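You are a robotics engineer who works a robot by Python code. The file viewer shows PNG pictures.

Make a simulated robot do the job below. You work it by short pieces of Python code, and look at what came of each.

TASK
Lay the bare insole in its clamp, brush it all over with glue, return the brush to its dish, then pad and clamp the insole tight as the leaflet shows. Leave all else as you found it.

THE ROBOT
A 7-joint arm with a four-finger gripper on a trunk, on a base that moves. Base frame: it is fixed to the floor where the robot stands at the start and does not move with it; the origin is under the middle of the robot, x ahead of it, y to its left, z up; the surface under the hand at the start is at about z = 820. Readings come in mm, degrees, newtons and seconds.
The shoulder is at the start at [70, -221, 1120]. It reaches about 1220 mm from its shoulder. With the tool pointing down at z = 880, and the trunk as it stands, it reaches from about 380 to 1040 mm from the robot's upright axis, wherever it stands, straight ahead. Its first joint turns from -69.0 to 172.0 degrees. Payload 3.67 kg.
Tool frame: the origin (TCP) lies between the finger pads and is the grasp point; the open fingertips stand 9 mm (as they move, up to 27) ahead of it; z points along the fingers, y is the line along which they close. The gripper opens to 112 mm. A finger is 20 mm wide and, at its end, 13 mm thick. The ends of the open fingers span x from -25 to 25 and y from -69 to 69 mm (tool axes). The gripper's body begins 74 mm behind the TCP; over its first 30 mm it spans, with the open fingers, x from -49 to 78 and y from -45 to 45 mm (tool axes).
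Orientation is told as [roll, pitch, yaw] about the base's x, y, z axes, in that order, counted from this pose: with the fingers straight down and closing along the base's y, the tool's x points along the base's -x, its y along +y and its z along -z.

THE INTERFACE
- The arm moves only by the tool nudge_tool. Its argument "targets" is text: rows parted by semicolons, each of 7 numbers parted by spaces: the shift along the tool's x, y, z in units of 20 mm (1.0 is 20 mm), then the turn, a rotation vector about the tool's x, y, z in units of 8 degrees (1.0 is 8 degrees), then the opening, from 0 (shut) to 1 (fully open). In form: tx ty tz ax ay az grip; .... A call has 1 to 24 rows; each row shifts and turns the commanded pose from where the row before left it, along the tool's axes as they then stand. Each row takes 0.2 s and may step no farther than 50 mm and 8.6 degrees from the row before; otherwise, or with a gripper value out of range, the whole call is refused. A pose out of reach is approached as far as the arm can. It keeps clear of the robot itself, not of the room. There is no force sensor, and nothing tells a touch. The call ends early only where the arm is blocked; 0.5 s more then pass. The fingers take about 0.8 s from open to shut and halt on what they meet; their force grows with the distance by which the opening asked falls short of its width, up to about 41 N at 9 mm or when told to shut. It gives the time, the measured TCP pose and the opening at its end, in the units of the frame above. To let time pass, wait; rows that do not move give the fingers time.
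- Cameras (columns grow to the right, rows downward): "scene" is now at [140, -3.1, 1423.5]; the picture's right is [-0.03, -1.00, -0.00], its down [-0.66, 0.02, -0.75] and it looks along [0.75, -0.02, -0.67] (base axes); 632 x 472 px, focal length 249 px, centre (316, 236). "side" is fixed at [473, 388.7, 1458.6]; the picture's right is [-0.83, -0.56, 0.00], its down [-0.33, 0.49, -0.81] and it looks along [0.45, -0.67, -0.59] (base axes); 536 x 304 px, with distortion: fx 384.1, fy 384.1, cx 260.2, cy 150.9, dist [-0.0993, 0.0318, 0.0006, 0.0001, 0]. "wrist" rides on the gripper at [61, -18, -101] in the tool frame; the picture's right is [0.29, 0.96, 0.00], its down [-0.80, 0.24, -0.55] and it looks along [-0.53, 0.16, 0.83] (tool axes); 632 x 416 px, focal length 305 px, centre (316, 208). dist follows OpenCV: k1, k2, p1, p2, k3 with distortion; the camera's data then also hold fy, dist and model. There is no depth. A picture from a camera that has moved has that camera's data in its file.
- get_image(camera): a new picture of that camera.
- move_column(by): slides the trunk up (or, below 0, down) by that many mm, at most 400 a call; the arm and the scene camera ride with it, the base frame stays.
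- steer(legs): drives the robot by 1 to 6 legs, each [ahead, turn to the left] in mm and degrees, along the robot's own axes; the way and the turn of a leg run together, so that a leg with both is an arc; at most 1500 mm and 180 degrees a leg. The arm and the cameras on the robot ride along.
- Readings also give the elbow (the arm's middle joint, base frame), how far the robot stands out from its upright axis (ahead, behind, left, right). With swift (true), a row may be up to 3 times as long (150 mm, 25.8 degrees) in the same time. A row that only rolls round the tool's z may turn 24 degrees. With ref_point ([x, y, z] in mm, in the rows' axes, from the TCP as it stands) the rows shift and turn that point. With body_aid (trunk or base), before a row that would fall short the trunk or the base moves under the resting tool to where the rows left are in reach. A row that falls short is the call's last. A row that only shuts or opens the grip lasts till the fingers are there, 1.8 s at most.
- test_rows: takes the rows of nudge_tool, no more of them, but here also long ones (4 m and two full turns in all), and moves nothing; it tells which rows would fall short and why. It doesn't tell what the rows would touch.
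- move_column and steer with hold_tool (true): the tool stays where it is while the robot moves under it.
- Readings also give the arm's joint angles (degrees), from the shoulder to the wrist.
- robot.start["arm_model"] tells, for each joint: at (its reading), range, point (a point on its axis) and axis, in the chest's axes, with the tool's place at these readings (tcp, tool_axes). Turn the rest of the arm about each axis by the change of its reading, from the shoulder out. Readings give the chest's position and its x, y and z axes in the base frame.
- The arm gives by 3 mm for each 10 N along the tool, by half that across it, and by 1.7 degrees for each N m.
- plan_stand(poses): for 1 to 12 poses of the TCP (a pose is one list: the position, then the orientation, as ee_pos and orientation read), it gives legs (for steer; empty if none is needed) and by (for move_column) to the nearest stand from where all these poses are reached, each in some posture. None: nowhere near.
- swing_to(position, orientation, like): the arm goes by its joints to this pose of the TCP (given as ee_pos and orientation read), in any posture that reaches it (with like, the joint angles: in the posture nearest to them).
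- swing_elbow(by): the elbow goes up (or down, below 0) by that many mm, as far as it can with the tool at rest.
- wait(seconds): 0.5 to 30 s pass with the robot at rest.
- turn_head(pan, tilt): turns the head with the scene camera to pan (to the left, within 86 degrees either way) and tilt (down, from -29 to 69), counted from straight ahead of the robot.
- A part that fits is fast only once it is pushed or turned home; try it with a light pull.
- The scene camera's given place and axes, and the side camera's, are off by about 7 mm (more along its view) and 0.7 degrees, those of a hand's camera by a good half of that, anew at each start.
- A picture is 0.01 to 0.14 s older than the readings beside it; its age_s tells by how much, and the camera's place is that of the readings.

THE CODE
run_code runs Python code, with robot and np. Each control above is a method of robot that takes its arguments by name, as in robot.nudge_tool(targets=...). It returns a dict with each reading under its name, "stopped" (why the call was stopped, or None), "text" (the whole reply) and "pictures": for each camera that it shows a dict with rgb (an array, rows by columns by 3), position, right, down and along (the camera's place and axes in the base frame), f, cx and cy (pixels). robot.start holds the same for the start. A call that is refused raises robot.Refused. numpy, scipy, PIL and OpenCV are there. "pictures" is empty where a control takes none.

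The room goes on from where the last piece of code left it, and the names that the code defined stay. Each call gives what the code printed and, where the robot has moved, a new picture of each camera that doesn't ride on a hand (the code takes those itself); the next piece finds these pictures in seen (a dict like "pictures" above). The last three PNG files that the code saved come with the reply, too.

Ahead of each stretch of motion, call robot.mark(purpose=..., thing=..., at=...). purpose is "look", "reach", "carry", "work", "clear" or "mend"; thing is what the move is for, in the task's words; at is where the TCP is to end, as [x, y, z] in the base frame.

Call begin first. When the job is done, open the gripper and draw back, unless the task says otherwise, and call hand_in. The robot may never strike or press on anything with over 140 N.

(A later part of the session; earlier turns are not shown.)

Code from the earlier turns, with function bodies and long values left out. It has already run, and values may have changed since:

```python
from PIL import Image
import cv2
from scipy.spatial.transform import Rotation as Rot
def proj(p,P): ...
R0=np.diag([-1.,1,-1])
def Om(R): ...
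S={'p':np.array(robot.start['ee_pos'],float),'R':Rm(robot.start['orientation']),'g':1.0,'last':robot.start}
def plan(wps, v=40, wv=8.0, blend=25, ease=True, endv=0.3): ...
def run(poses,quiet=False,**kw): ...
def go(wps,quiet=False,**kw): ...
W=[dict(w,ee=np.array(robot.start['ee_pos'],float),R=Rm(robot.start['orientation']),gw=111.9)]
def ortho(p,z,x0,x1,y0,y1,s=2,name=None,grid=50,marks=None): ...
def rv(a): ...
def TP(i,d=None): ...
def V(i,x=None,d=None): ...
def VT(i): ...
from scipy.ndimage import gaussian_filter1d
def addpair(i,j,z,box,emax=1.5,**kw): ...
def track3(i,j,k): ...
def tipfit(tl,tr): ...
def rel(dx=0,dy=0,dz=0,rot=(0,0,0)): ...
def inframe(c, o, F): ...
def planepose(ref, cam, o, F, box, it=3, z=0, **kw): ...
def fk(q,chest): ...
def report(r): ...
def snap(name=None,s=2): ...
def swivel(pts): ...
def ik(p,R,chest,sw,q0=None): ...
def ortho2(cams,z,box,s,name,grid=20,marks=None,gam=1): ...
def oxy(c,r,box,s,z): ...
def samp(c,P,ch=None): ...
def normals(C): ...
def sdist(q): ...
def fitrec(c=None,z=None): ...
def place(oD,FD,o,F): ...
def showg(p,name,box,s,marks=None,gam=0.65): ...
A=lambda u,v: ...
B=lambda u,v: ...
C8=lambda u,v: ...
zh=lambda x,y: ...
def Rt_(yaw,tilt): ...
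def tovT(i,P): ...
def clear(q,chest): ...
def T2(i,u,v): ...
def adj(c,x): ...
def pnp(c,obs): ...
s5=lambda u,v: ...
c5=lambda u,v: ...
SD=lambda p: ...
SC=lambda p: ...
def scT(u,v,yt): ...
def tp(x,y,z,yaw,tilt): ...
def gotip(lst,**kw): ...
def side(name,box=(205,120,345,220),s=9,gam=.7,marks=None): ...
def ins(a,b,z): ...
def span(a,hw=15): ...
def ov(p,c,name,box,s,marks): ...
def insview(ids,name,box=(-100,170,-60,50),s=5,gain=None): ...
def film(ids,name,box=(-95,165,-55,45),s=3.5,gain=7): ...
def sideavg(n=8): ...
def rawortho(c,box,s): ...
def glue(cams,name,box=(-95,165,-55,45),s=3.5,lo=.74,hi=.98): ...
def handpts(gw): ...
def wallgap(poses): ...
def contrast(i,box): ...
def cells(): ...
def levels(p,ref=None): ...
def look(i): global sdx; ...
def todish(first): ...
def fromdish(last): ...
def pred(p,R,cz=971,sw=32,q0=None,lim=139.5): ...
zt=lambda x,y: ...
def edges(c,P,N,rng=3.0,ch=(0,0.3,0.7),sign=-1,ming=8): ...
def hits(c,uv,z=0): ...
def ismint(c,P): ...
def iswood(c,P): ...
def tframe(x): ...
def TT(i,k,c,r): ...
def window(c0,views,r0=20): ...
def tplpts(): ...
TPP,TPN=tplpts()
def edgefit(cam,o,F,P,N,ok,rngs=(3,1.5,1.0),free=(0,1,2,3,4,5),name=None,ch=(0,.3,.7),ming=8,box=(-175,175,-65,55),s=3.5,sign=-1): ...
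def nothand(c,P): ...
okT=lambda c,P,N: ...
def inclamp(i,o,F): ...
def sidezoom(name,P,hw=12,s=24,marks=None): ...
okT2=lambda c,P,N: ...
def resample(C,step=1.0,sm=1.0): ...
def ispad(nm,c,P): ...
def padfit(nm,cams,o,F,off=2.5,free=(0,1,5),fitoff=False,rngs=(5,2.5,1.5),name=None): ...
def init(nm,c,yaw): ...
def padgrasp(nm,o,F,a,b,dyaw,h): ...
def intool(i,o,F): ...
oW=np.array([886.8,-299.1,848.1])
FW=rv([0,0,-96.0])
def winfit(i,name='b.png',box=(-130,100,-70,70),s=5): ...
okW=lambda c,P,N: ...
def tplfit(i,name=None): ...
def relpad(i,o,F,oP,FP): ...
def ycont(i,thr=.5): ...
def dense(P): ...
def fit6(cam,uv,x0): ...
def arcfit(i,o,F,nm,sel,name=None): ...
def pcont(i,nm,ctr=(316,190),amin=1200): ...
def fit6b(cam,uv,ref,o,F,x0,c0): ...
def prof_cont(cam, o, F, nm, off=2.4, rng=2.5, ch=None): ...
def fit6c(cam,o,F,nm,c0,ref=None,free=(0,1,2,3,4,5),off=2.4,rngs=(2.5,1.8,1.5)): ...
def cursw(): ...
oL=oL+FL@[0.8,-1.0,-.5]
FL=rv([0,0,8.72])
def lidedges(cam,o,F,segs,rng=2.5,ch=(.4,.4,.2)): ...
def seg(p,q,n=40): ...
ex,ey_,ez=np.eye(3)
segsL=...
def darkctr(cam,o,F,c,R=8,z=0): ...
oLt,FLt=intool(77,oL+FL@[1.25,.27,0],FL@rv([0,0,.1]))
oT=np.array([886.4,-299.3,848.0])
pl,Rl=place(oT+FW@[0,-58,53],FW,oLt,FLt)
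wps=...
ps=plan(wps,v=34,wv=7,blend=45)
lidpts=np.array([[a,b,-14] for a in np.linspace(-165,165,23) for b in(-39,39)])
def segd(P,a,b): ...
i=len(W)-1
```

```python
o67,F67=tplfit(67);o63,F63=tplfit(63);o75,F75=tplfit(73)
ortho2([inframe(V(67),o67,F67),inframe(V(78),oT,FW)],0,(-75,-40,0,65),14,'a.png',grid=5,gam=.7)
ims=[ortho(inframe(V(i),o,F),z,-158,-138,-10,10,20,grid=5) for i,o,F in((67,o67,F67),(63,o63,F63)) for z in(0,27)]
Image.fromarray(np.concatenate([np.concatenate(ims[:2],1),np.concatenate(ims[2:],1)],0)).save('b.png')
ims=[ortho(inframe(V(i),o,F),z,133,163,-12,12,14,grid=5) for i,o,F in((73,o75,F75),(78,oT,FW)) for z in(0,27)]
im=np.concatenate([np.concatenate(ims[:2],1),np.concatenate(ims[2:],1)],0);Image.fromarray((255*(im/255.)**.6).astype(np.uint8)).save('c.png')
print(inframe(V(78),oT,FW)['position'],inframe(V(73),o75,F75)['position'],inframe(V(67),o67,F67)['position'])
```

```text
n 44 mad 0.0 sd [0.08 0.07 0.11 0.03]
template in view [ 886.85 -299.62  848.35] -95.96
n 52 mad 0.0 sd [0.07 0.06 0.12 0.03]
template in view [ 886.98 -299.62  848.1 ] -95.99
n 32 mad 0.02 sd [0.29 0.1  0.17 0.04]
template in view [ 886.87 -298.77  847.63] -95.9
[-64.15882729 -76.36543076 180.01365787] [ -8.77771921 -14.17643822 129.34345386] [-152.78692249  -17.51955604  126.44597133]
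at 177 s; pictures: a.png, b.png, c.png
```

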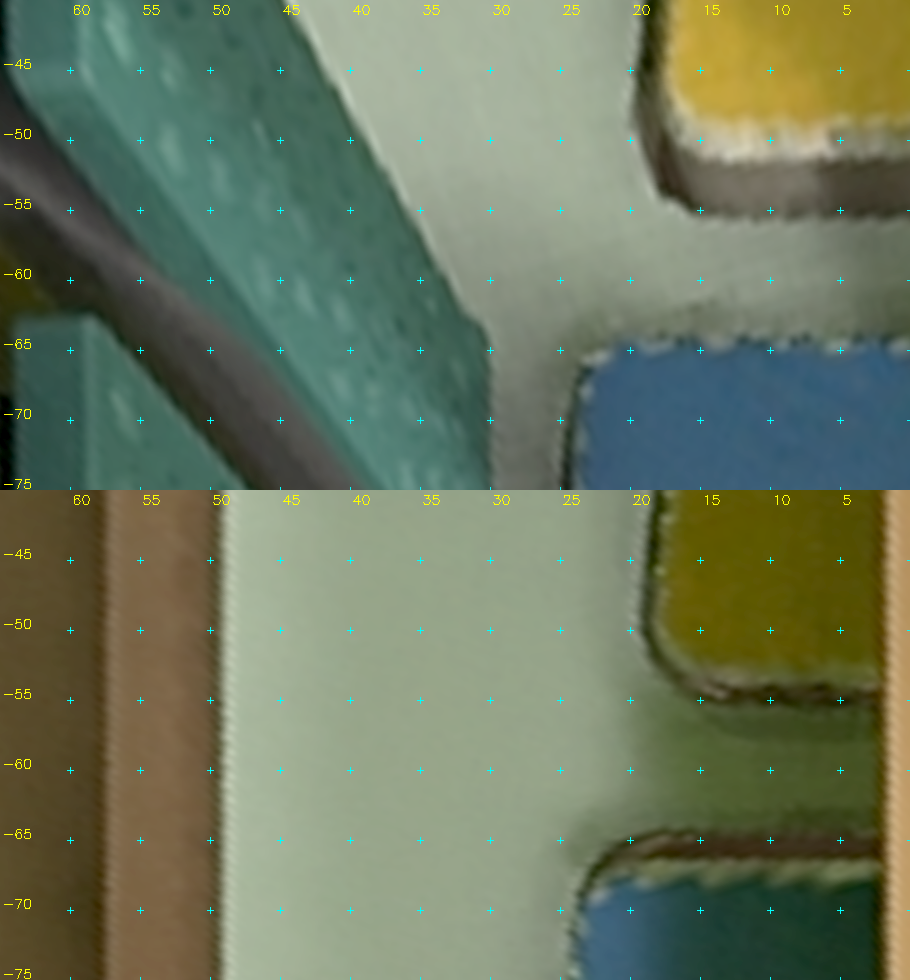

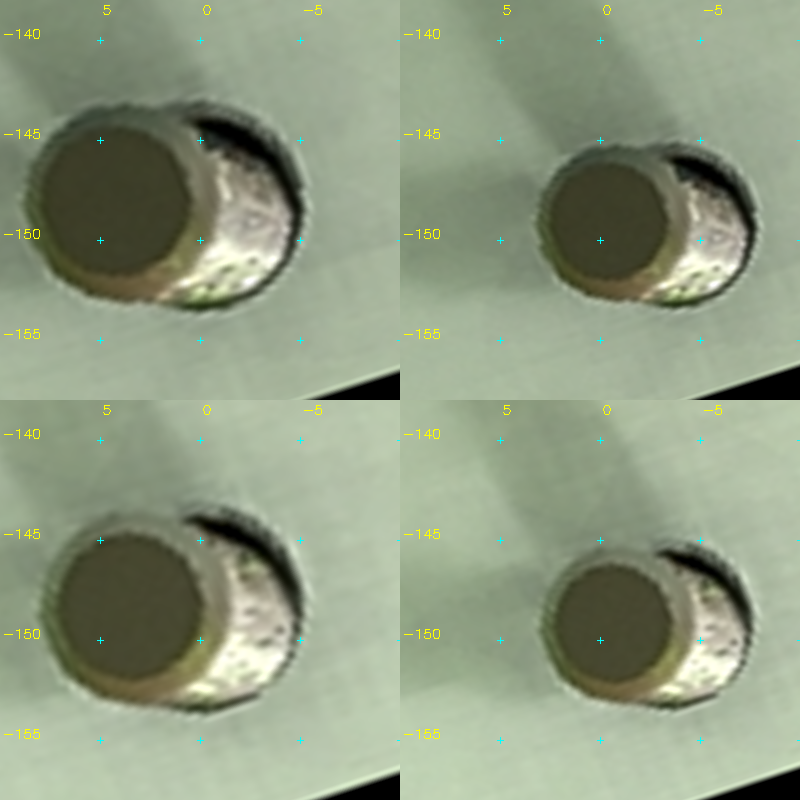

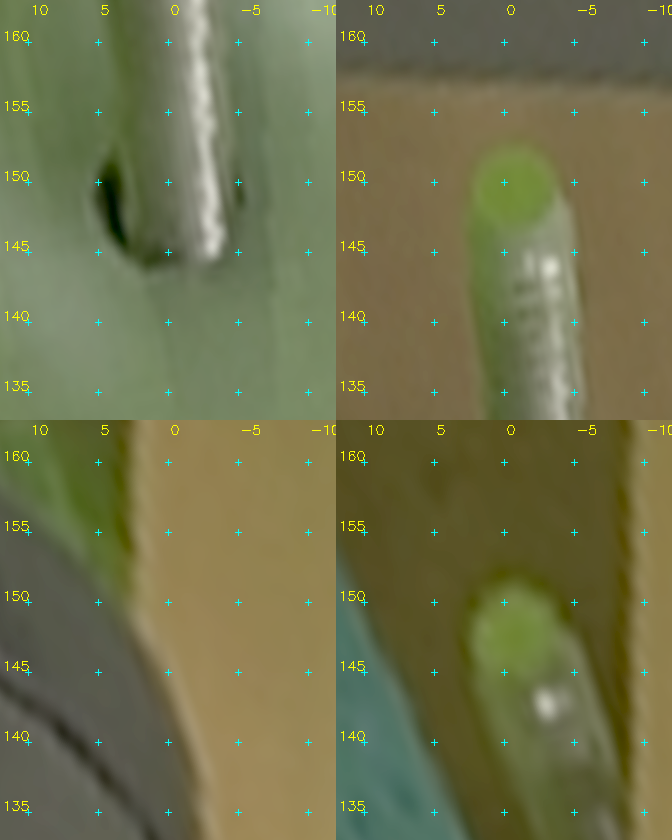

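```python
oS=oT+FW@[-.7,-.55,-.9];FS=FW@rv([0,0,-.08])
t,R=TP(78);ol,Fl=t+R@oLt,R@FLt
print(FS.T@(ol-oS),Rot.from_matrix(FS.T@Fl).as_rotvec(degrees=True))
pt,Rt=place(oS+[0,0,46.5],FS,oLt,FLt)
q=S['p']+(pt-t);Rq=Rt@R.T@S['R'];print(q,Om(Rq))
go([(q+[-12,1,4],Rq,None),(q,Rq,None)],v=22)
snap('a.png');i=len(W)-1
t,R=TP(i);ol,Fl=t+R@oLt,R@FLt
print(FS.T@(ol-oS),Rot.from_matrix(FS.T@Fl).as_rotvec(degrees=True))
ortho2([inframe(V(i),oT,FW)],0,(-100,200,-90,90),3.8,'b.png',grid=20,gam=.7)
sidezoom('c.png',oS+FS@[-148.3,0,30],hw=26,s=18)
```

```text
[  0.13649439 -58.89216074  52.98691663] [-0.22609767 -0.21701804  0.31749742]
[ 887.13077434 -298.4039117   923.63417391] [  0.31607553   0.42551229 -96.38978134]
t 178.2 pos [886.5, -299.6, 923.0] ori [0.3, 0.1, -96.2] w 20.0 err [-0.6 -1.2 -0.6] [-0.32  0.05  0.19] stop None
   joints [131.4, 28.0, 33.8, 75.3, 135.1, 73.0, -61.9] elbow [441.4, -447.8, 1255.5] chest z 970.5 {'shelf': 75, 'leaflet': 87, 'wall': 107, 'back': 135}
wrist picture 79 cam-err [-2.9 -0.8 -1. ] [-0.4   0.02  0.02]
[ 2.02270417 -0.20860003 46.58986283] [ 0.22995281 -0.14334012 -0.13210813]
at 178 s; pictures: scene, side, a.png, b.png, c.png
```

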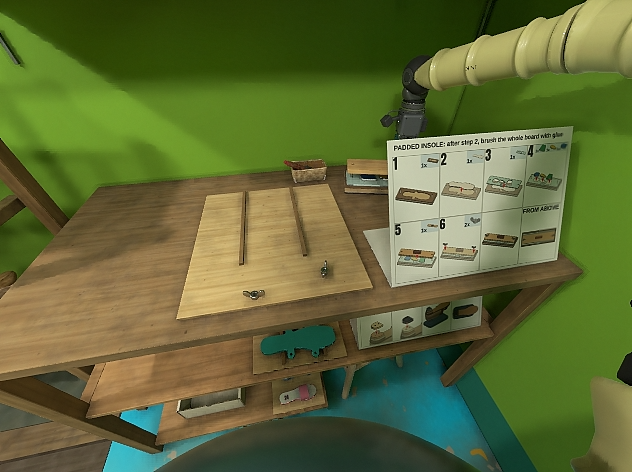

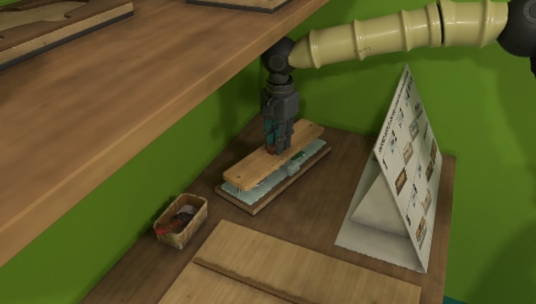

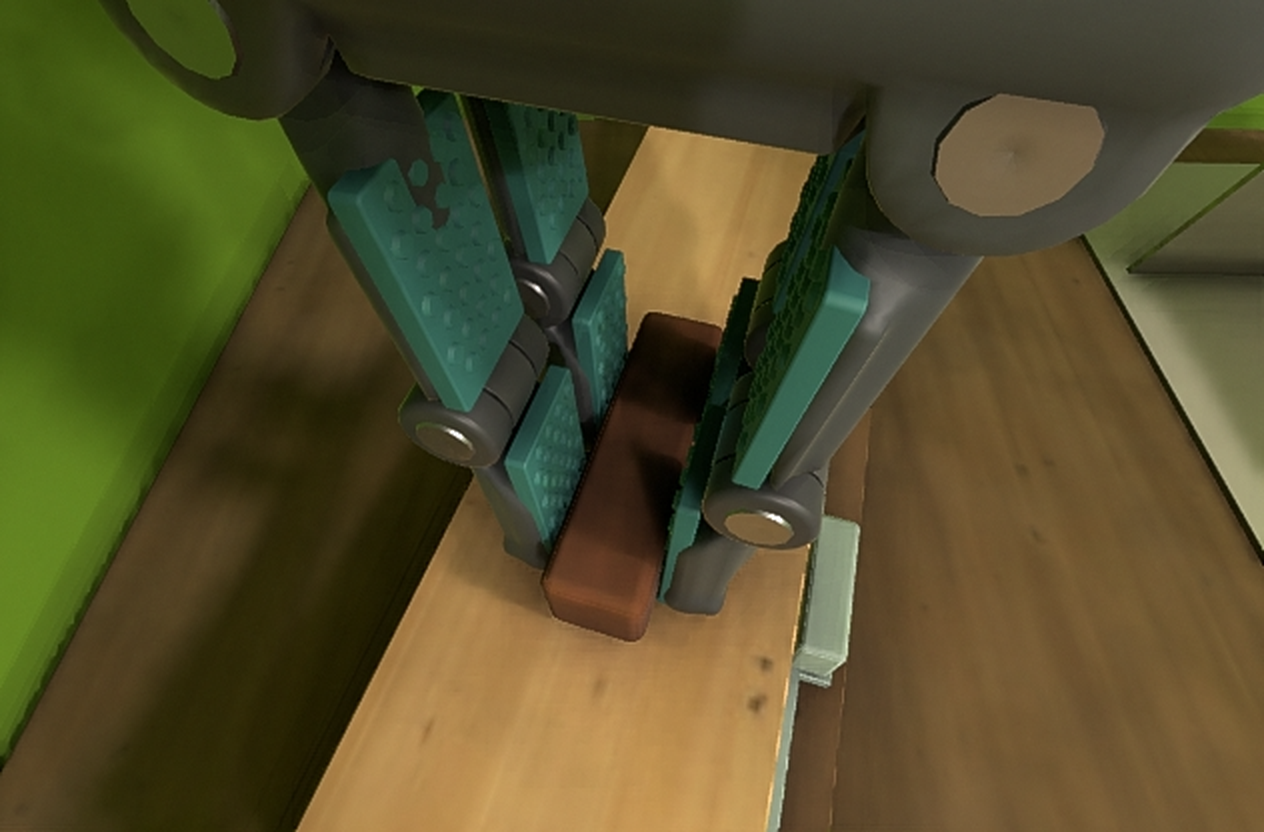

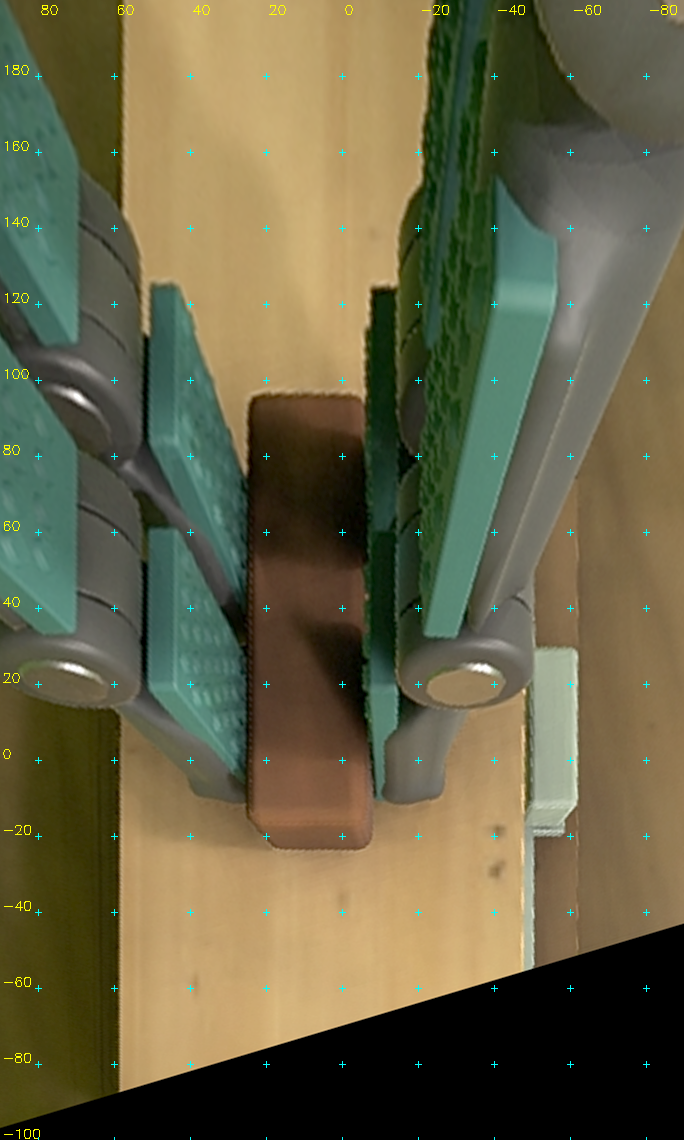

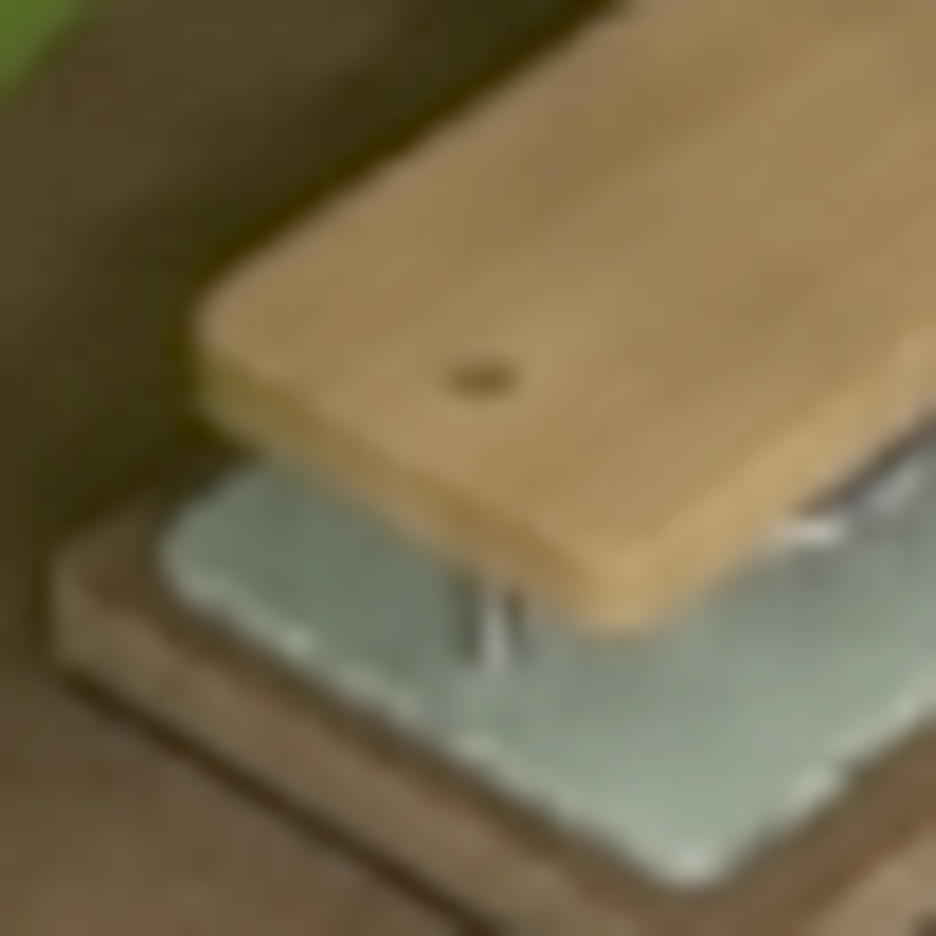

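```python
o73,F73=o75,F75
o60,F60=oW+FW@[1.3,0.5,0],FW
rows_=[]
for z in(19,0):
    rows_.append(np.concatenate([ortho(inframe(V(i),o,F),z,-30,32,-66,-40,9,grid=5) for i,o,F in((79,oT,FW),(73,o73,F73),(75,oT,FW),(60,o60,F60))],1))
Image.fromarray(np.concatenate(rows_,0)).save('a.png')
def eprof(cam,o,F,P,N,rng=3,ch=(0,.6,.4)):
    (ds,pr),=lidedges(cam,o,F,[(P,np.array(N,float))],rng,ch);g=gaussian_filter1d(pr,2,order=1)*10
    return ds[g.argmin()].round(1),g.min().round(),ds[g.argmax()].round(1),g.max().round()
for i,o,F in((79,oT,FW),(73,o73,F73),(75,oT,FW)):
    print(i,inframe(V(i),o,F)['position'].round(1))
    print(' block toe top',eprof(V(i),o,F,seg((18.5,-49,19),(18.5,-54,19)),ex))
    print(' block out top',eprof(V(i),o,F,seg((-10,-56.5,19),(15,-56.5,19)),-ey_))
    print(' block heel base',eprof(V(i),o,F,seg((-20,-52,0),(-20,-56,0)),-ex))
    print(' tpl right',eprof(V(i),o,F,seg((-50,-49.85,0),(-25,-49.85,0)),-ey_,2),eprof(V(i),o,F,seg((32,-49.85,0),(40,-49.85,0)),-ey_,2))
    print(' clamp right',[eprof(V(i),o,F,seg((a0,-60,-4.8),(a1,-60,-4.8)),-ey_,4,(1,0,0)) for a0,a1 in((-48,-25),(35,55),(55,75))])
print(67,[eprof(V(67),o67,F67,seg((a0,-60,-4.8),(a1,-60,-4.8)),-ey_,4,(1,0,0)) for a0,a1 in((-135,-120),(-115,-100))])
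```

```text
79 [-62.2 -18.2 173.6]
 block toe top (np.float64(1.2), np.float64(-68.0), np.float64(-0.6), np.float64(7.0))
 block out top (np.float64(0.6), np.float64(-194.0), np.float64(-0.3), np.float64(46.0))
 block heel base (np.float64(-0.1), np.float64(-127.0), np.float64(-1.8), np.float64(124.0))
 tpl right (np.float64(0.5), np.float64(-172.0), np.float64(-0.3), np.float64(29.0)) (np.float64(0.8), np.float64(-70.0), np.float64(-0.1), np.float64(34.0))
 clamp right [(np.float64(3.2), np.float64(-27.0), np.float64(2.5), np.float64(7.0)), (np.float64(3.2), np.float64(-36.0), np.float64(-3.3), np.float64(4.0)), (np.float64(3.2), np.float64(-28.0), np.float64(-3.5), np.float64(4.0))]
73 [ -8.8 -14.2 129.3]
 block toe top (np.float64(0.7), np.float64(-67.0), np.float64(2.7), np.float64(3.0))
 block out top (np.float64(0.0), np.float64(-200.0), np.float64(-1.1), np.float64(26.0))
 block heel base (np.float64(2.4), np.float64(-1.0), np.float64(-3.0), np.float64(-0.0))
 tpl right (np.float64(2.0), np.float64(1.0), np.float64(-0.4), np.float64(16.0)) (np.float64(1.8), np.float64(-3.0), np.float64(1.1), np.float64(4.0))
 clamp right [(np.float64(3.3), np.float64(-8.0), np.float64(-3.8), np.float64(4.0)), (np.float64(3.1), np.float64(-37.0), np.float64(2.5), np.float64(32.0)), (np.float64(-1.1), np.float64(-11.0), np.float64(0.4), np.float64(32.0))]
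75 [-27.3 -21.  165.6]
 block toe top (np.float64(0.1), np.float64(-47.0), np.float64(-2.2), np.float64(4.0))
 block out top (np.float64(-0.4), np.float64(-184.0), np.float64(-1.7), np.float64(31.0))
 block heel base (np.float64(-0.1), np.float64(-211.0), np.float64(-0.8), np.float64(111.0))
 tpl right (np.float64(0.6), np.float64(-25.0), np.float64(-0.3), np.float64(2.0)) (np.float64(-0.5), np.float64(-107.0), np.float64(-1.4), np.float64(15.0))
 clamp right [(np.float64(-3.0), np.float64(-8.0), np.float64(-1.3), np.float64(14.0)), (np.float64(-2.9), np.float64(-59.0), np.float64(2.3), np.float64(11.0)), (np.float64(-1.7), np.float64(-26.0), np.float64(-3.0), np.float64(3.0))]
67 [(np.float64(2.8), np.float64(-30.0), np.float64(2.2), np.float64(16.0)), (np.float64(2.8), np.float64(-44.0), np.float64(2.2), np.float64(17.0))]
at 178 s; pictures: a.png
```

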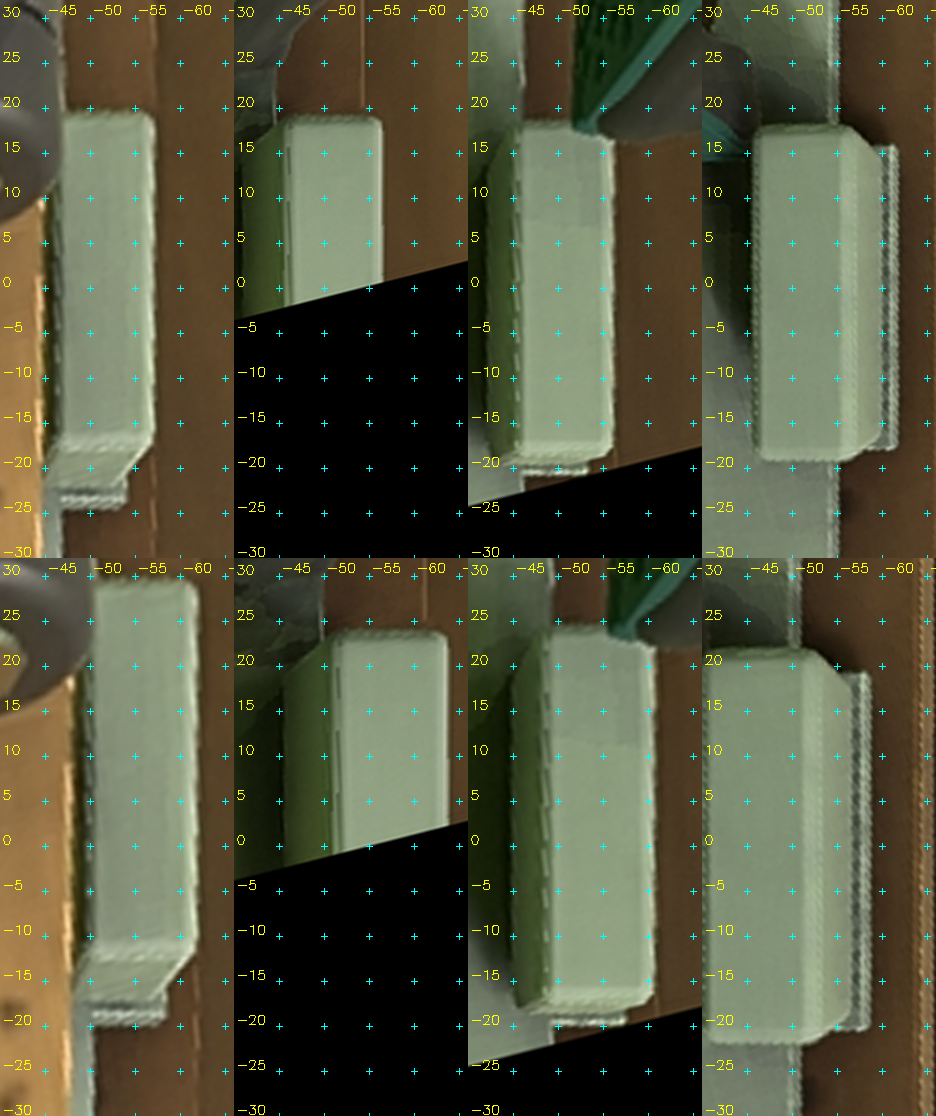

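```python
def lidoff(i):
    v=V(i)
    a=eprof(v,oT,FW,seg((18.5,-49,19),(18.5,-54,19)),ex,4)[0]
    h=eprof(v,oT,FW,seg((-20,-52,0),(-20,-56,0)),-ex,4)[0]
    b1=eprof(v,oT,FW,seg((-10,-56.5,19),(15,-56.5,19)),-ey_,4)[0]
    b2=eprof(v,oT,FW,seg((-50,-49.85,0),(-25,-49.85,0)),-ey_,2.5)[0]
    cr=[eprof(v,oT,FW,seg((a0,-63,-4.8),(a1,-63,-4.8)),-ey_,2.5,(1,0,0))[0] for a0,a1 in((-48,-25),(35,55),(55,75))]
    t,R=TP(i);ol=FW.T@(t+R@oLt-oT);rl=Rot.from_matrix(FW.T@R@FLt).as_rotvec(degrees=True)
    st=np.array([((a-.65)+(-h+.45))/2-.75,-(b1+b2)/2-.35])
    print('edges',a,h,b1,b2,cr,'lid-studs',(ol[:2]-st).round(2),'lid top h',ol[2].round(1),'rot',rl.round(2))
    return ol[:2]-st
lidoff(79)
q0=S['p'].copy();Rq=rv([0,0,.2])@S['R']
d=FW@np.array([-1.5,-.1,0])
run([(q0+d+[0,0,-1],Rq,0),(q0+d+[0,0,-2.5],Rq,0)])
snap();i=len(W)-1;lidoff(i)
```

```text
edges 1.2 -0.1 0.6 0.5 [np.float64(0.2), np.float64(0.2), np.float64(0.2)] lid-studs [1.52 0.14] lid top h 45.7 rot [ 0.23 -0.14 -0.21]
t 179.0 pos [887.1, -297.2, 918.5] ori [0.0, 0.6, -95.8] w 20.0 err [-0.1 -0.3 -2.6] [0.21 0.3  0.39] stop None
   joints [131.1, 28.2, 34.1, 75.3, 135.2, 72.9, -62.3] elbow [442.5, -447.2, 1256.8] chest z 970.9 {'shelf': 77, 'leaflet': 85, 'wall': 104, 'back': 133}
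wrist picture 80 cam-err [-0.4 -1.9 -2.2] [0.04 0.15 0.32]
edges 0.6 0.2 -0.5 -0.5 [np.float64(-0.8), np.float64(-0.9), np.float64(-0.8)] lid-studs [0.14 0.43] lid top h 41.6 rot [-0.01  0.32  0.24]
at 179 s; pictures: scene, side
```

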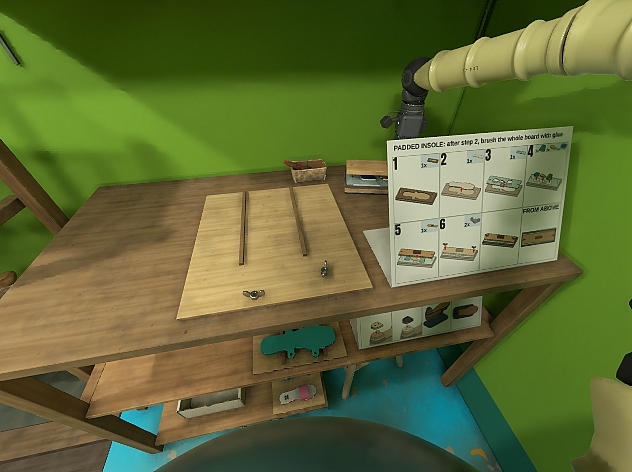

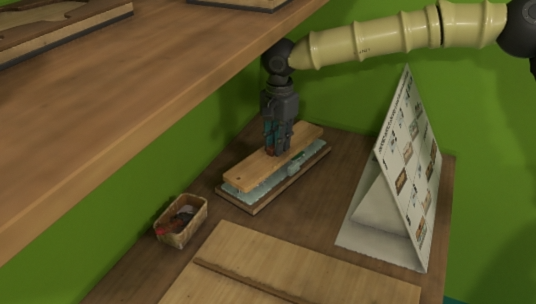

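```python
q0=S['p'].copy();Rq=rv([0,0,-.1])@S['R'];d=FW@np.array([0,-.3,0])
run([(q0+d+[0,0,-2],Rq,0),(q0+d+[0,0,-5],Rq,0),(q0+d+[0,0,-8],Rq,0)])
snap('a.png');i=len(W)-1;lidoff(i)
for ds,pr in lidedges(VT(i),oLt,FLt,segsL,3):
    g=gaussian_filter1d(pr,2,order=1)*10
    print('  max',ds[g.argmax()].round(1),g.max().round(),' min',ds[g.argmin()].round(1),g.min().round())
sidezoom('c.png',oS+FS@[0,0,20],hw=65,s=8)
```

```text
t 179.8 pos [886.2, -295.6, 917.6] ori [0.4, 0.2, -95.8] w 20.0 err [-0.7  1.3  4.5] [-0.23 -0.06  0.49] stop None
   joints [131.0, 28.1, 34.1, 75.5, 134.9, 72.6, -62.0] elbow [445.1, -446.7, 1254.0] chest z 970.6 {'shelf': 79, 'leaflet': 83, 'wall': 106, 'back': 135}
wrist picture 81 cam-err [-1.7  0.9  4.9] [-0.3  -0.06  0.35]
edges -0.2 1.1 0.1 0.2 [np.float64(-0.2), np.float64(-0.3), np.float64(-0.3)] lid-studs [-0.87 -0.24] lid top h 40.7 rot [ 0.31 -0.04  0.2 ]
  max -0.9 22.0  min -0.1 -174.0
  max -1.3 14.0  min -0.2 -103.0
  max -0.2 53.0  min 2.7 -117.0
  max 0.0 96.0  min -0.7 -11.0
  max 0.6 98.0  min -0.4 -13.0
  max -0.3 132.0  min 2.2 -38.0
at 180 s; pictures: scene, side, a.png, c.png
```

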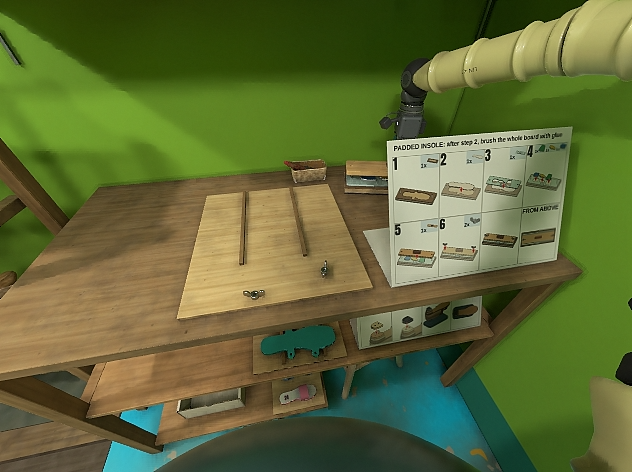

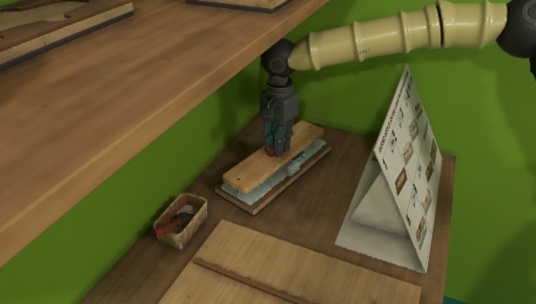

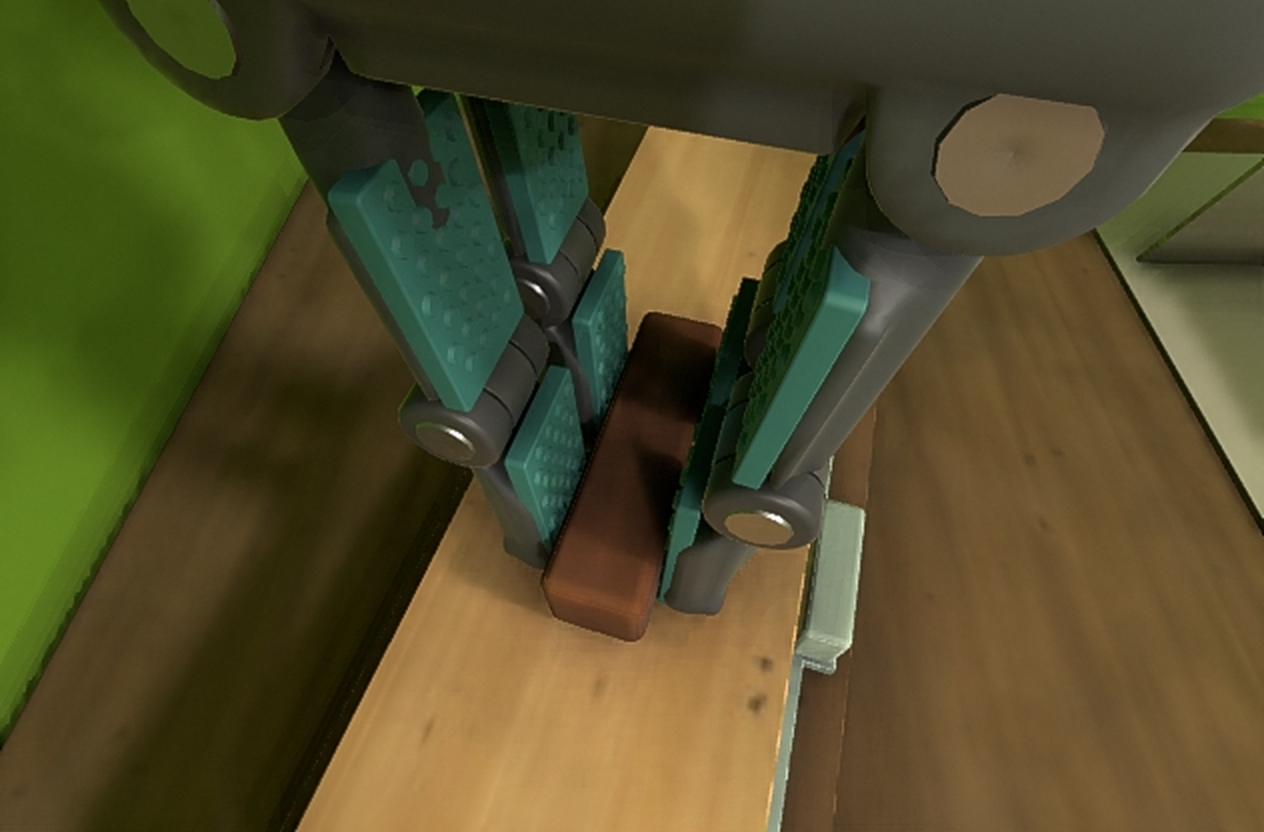

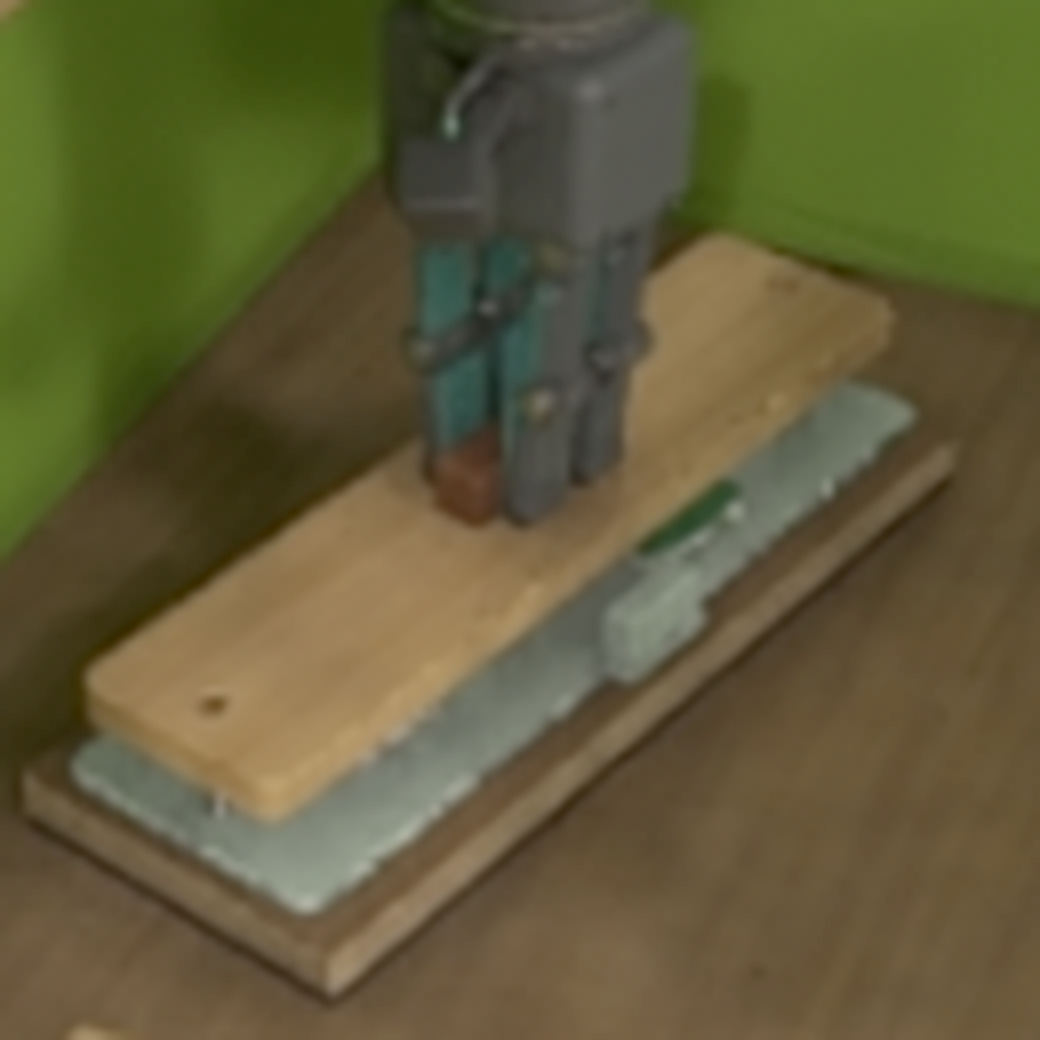

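```python
q0=S['p'].copy();Rq=rv([0,0,-.2])@S['R'];d=FW@np.array([0.9,.2,0])
run([(q0+[0,0,5.0],S['R'],0),(q0+d+[0,0,5.0],Rq,0),(q0+d+[0,0,4.0],Rq,0)])
snap();i=len(W)-1;lidoff(i)
```

```text
t 180.5 pos [887.1, -296.5, 918.6] ori [0.3, 0.3, -96.2] w 20.0 err [0.1 1.3 1.5] [-0.12  0.03  0.29] stop None
   joints [131.0, 28.2, 34.1, 75.4, 134.9, 72.8, -61.8] elbow [443.3, -447.2, 1254.2] chest z 969.5 {'shelf': 80, 'leaflet': 82, 'wall': 104, 'back': 135}
wrist picture 82 cam-err [-2.5  0.3  0.8] [-0.26  0.19  0.26]
edges 0.4 0.7 0.5 0.5 [np.float64(0.2), np.float64(0.1), np.float64(0.1)] lid-studs [-0.23  0.21] lid top h 41.1 rot [ 0.14  0.02 -0.14]
at 181 s; pictures: scene, side
```

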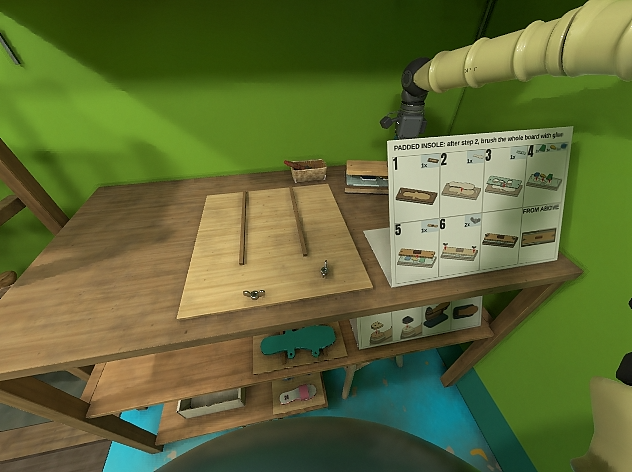

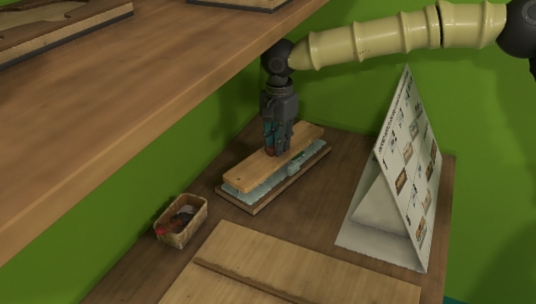

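```python
psd=sideavg(16);sd=SD(psd)
oSt=oT+FW@[-.75,-.4,0]
cs=inframe(sd,oSt,FW);print(cs['position'])
def vplane(c,P0,hw=30,z0=-10,z1=55,s=14):
    # vertical plane through P0 facing the camera
    P0=np.array(P0,float);f=P0-c['position'];f[2]=0;f/=np.linalg.norm(f);r=np.array([f[1],-f[0],0])
    us=np.arange(-hw,hw,1/s);zs=np.arange(z1,z0,-1/s);U_,Z_=np.meshgrid(us,zs)
    Q=P0+U_[...,None]*r+Z_[...,None]*ez
    uv=(proj(c,Q)-.5).astype(np.float32);im=cv2.remap(np.asarray(c['rgb']).astype(np.float32),uv[...,0],uv[...,1],cv2.INTER_LANCZOS4)
    return im,us,zs,r,f
im,us,zs,r,f=vplane(cs,(-148.3,0,0));print(r,f)
g=im.mean(2)
for z in (2,5,8,11): 
    pr=g[np.argmin(abs(zs-z))];k=abs(us)<9;print(z,pr[k][::10].round().astype(int))
k=(abs(us)<9)[None,:]&(abs(zs-41)<9)[:,None];bg=np.percentile(g[k],70);w=np.clip(bg-g-8,0,None)*k
print('hole',(w*us[None,:]).sum()/w.sum(),(w*zs[:,None]).sum()/w.sum())
im=(255*(np.clip(im,0,255)/255)**.8).astype(np.uint8);im[:,len(us)//2]=(255,0,255)
for z in range(0,51,10): im[np.argmin(abs(zs-z)),::8]=(0,255,255)
Image.fromarray(im).save('a.png')
ortho2([cs],41,(-175,175,-55,55),3.3,'b.png',grid=0,marks=[(148.3,0),(-148.3,0)]+[(a,b) for a in np.linspace(-155,155,32) for b in(-39,39)]+[(a,b) for b in np.linspace(-30,30,7) for a in(-165,165)])
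ortho2([cs],0,(-175,175,-70,60),3.3,'c.png',grid=0,marks=[(148.3,0),(-148.3,0)]+[(a,b+.4) for a in np.linspace(-155,155,32) for b in(-49.85,49.85)]+[(a+.75,b) for b in np.linspace(-40,40,9) for a in(-165.35,165.35)])
```

```text
[-640.13327378 -483.27500232  611.96017285]
[ 0.7008737 -0.7132854  0.       ] [0.7132854 0.7008737 0.       ]
2 [ 71  70  68  65  63  60  56  52  51  55  67  81  95 101  99  91  84  80
  82  86  91  94  95  95  96  97]
5 [ 72  70  68  66  64  62  60  59  60  64  72  83  92  99 100  98  94  92
  90  90  91  91  92  92  93  94]
8 [70 70 69 69 70 72 73 75 76 79 81 84 87 89 89 88 88 87 86 86 86 86 87 87
 89 91]
11 [78 79 79 80 82 83 84 84 85 85 85 85 86 86 86 86 86 87 87 88 89 90 91 92
 93 95]
hole -0.13224238568175525 39.40555053993744
at 181 s; pictures: a.png, b.png, c.png
```

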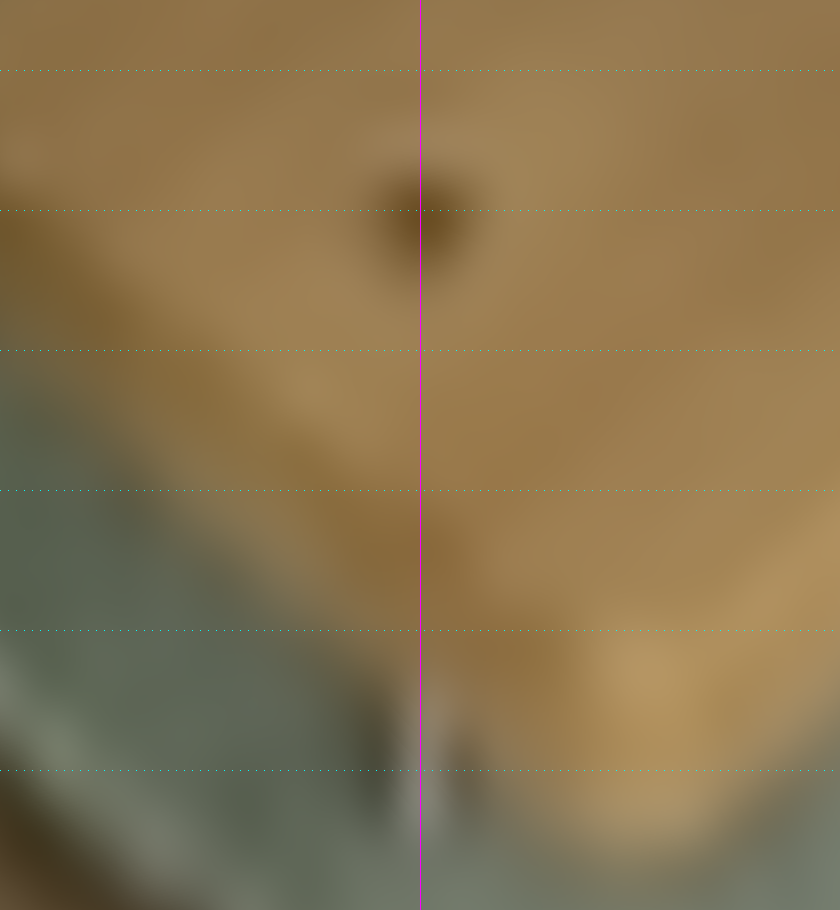

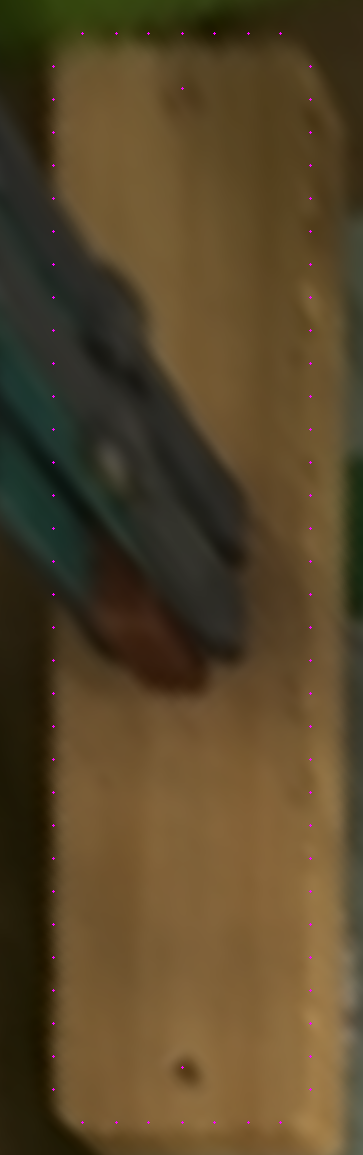

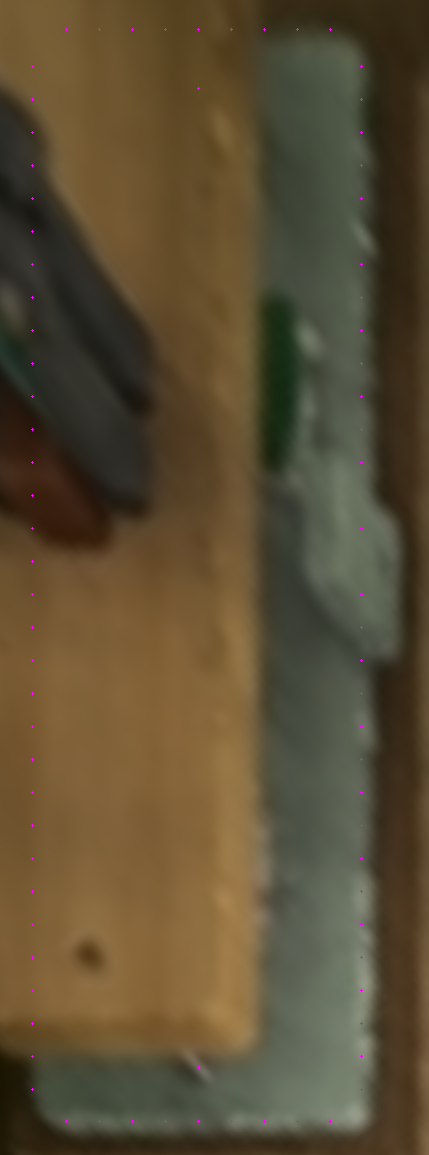

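```python
def sedge(cam,o,F,P,N,rng=7,sg=-1,ch=(.33,.34,.33)):
    c=inframe(cam,o,F);ds=np.arange(-rng,rng+.01,.1);pr=samp(c,P[:,None]+np.array(N,float)[None,None,:]*ds[None,:,None],list(ch)).mean(0)
    g=sg*gaussian_filter1d(pr,6,order=1);w=np.clip(g-.4*g.max(),0,None);return float((w*ds).sum()/w.sum())
def line(cam,b,z,sg,As,nb,ch=(.33,.34,.33)):
    d=[b+nb*sedge(cam,oSt,FW,seg((a-12,b,z),(a+12,b,z)),(0,nb,0),sg=sg,ch=ch) for a in As];p=np.polyfit(As,d,1);print(np.round(d,1),'slope deg',np.degrees(p[0]).round(2),'mid',p[1].round(2))
As=np.arange(-140,141,28.)
print('lid left');line(sd,39,41,-1,As[[0,1,2,3,8,9,10]],1,(1,0,0))
print('lid right bottom');line(sd,-39,27.4,-1,As[[0,1,3,4,8,9]],-1,(1,0,-1))
print('tpl right bottom');line(sd,-49.5,-4,-1,As[[0,1,2,3,7,8,9,10]],-1,(0,.3,.7))
print('clamp right top');line(sd,-62,-4.8,1,As[[0,1,2,3,4,7,8,9,10]],-1)
for i in (75,):
    o,F=edgefit(V(i),oT,FW,TPP,TPN,okW,rngs=(3,1.5,1.0),free=(1,2,5),ch=(0,.6,.4));print(FW.T@(o-oT))
    print(' block toe top',eprof(V(i),o,F,seg((18.5,-47,19),(18.5,-51,19)),ex),' heel',eprof(V(i),o,F,seg((-20,-52,0),(-20,-56,0)),-ex),'far end',eprof(V(i),o,F,seg((165.35,-30,0),(165.35,-15,0)),ex))
    ims=[ortho(inframe(V(i),o,F),z,135,170,-12,12,16,grid=5) for z in(0,27.4)]
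Image.fromarray((255*(np.concatenate(ims,1)/255.)**.7).astype(np.uint8)).save('a.png')
```

```text
lid left
code135:3: RuntimeWarning: invalid value encountered in scalar divide
  g=sg*gaussian_filter1d(pr,6,order=1);w=np.clip(g-.4*g.max(),0,None);return float((w*ds).sum()/w.sum())
[39.1 38.8 38.8 39.1  nan 36.8 39.1] slope deg nan mid nan
lid right bottom
[-39.1 -38.9 -39.3 -38.9 -39.1 -38.3] slope deg 0.11 mid -38.87
tpl right bottom
[-49.8 -50.2 -49.5 -49.9 -49.7 -49.1 -49.7 -47.9] slope deg 0.26 mid -49.5
clamp right top
[-63.8 -63.8 -63.9 -64.  -63.7 -63.8 -63.6 -63.7 -63.5] slope deg 0.05 mid -63.76
n 60 mad 0.07 sd [0.06 0.12 0.04]
[-3.68801356e-05  3.98554119e-01 -6.15080100e-01]
 block toe top (np.float64(0.3), np.float64(-69.0), np.float64(1.2), np.float64(6.0))  heel (np.float64(-0.1), np.float64(-211.0), np.float64(-0.8), np.float64(113.0)) far end (np.float64(-0.2), np.float64(-72.0), np.float64(-1.9), np.float64(14.0))
at 181 s; pictures: a.png
```

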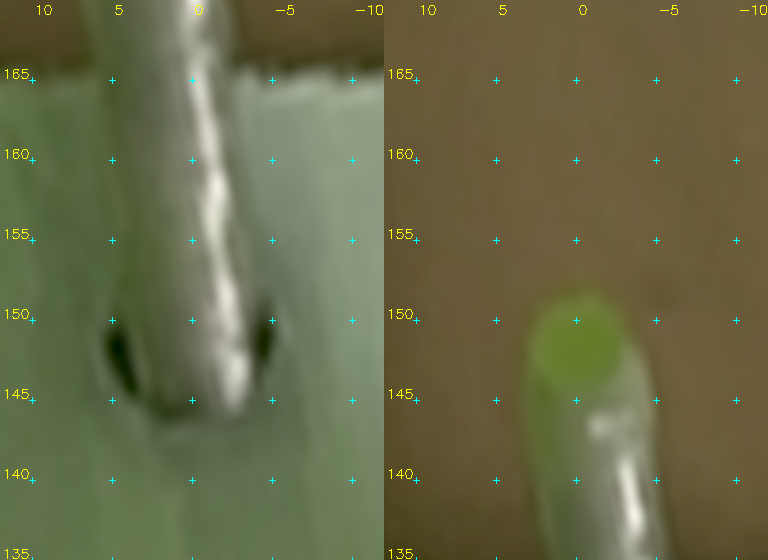

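```python
q0=S['p'].copy();Rq=rv([0,0,.15])@S['R'];d=FW@np.array([0.9,-.15,0])
run([(q0+d*.5+[0,0,1.8],Rq,0),(q0+d+[0,0,1.8],Rq,0),(q0+d+[0,0,.5],Rq,0)])
snap();i=len(W)-1;lidoff(i)
```

```text
t 182.3 pos [886.5, -296.6, 917.0] ori [0.3, 0.3, -96.3] w 20.0 err [-0.3  2.1 -0.6] [-0.12  0.03  0.04] stop None
   joints [131.2, 28.0, 33.6, 75.4, 135.4, 72.6, -61.9] elbow [441.4, -448.5, 1257.3] chest z 969.5 {'shelf': 79, 'leaflet': 83, 'wall': 106, 'back': 135}
wrist picture 83 cam-err [-0.6  0.6 -1.3] [-0.1   0.02  0.08]
edges -1.2 1.8 -0.8 -0.7 [np.float64(-1.1), np.float64(-1.3), np.float64(-1.4)] lid-studs [ 1.39 -0.44] lid top h 39.6 rot [ 0.21  0.1  -0.21]
at 182 s; pictures: scene, side
```

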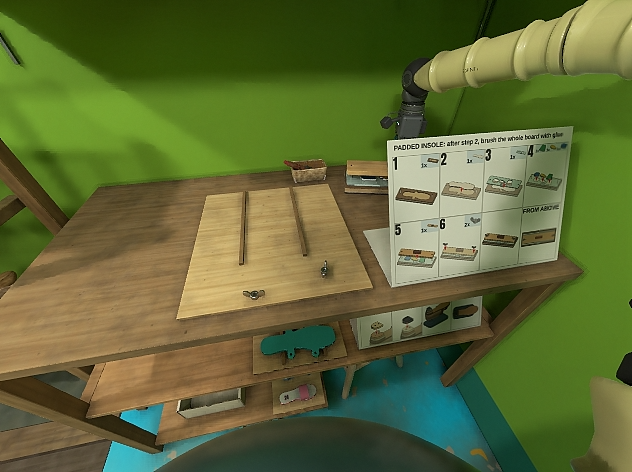

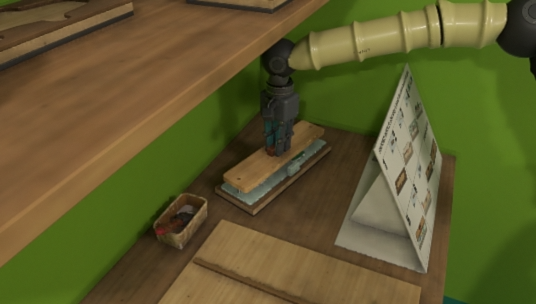

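```python
q0=S['p'].copy()
run([(q0+[0,0,-2],S['R'],0),(q0+[0,0,-4],S['R'],0),(q0+[0,0,-6],S['R'],0)])
snap();i=len(W)-1;lidoff(i)
```

```text
t 183.2 pos [885.4, -298.0, 910.3] ori [0.3, 0.3, -96.2] w 20.0 err [-1.4  0.7 -1.3] [-0.12  0.03  0.14] stop None
   joints [131.0, 28.2, 33.6, 75.9, 135.0, 72.0, -61.8] elbow [442.8, -449.0, 1255.4] chest z 969.5 {'shelf': 83, 'leaflet': 79, 'wall': 104, 'back': 136}
wrist picture 84 cam-err [-1.8  0.4 -1. ] [-0.2   0.01  0.18]
edges 0.0 0.9 0.3 0.3 [np.float64(-0.1), np.float64(-0.1), np.float64(-0.1)] lid-studs [ 1.26 -0.43] lid top h 33.3 rot [ 0.22  0.05 -0.11]
at 183 s; pictures: scene, side
```

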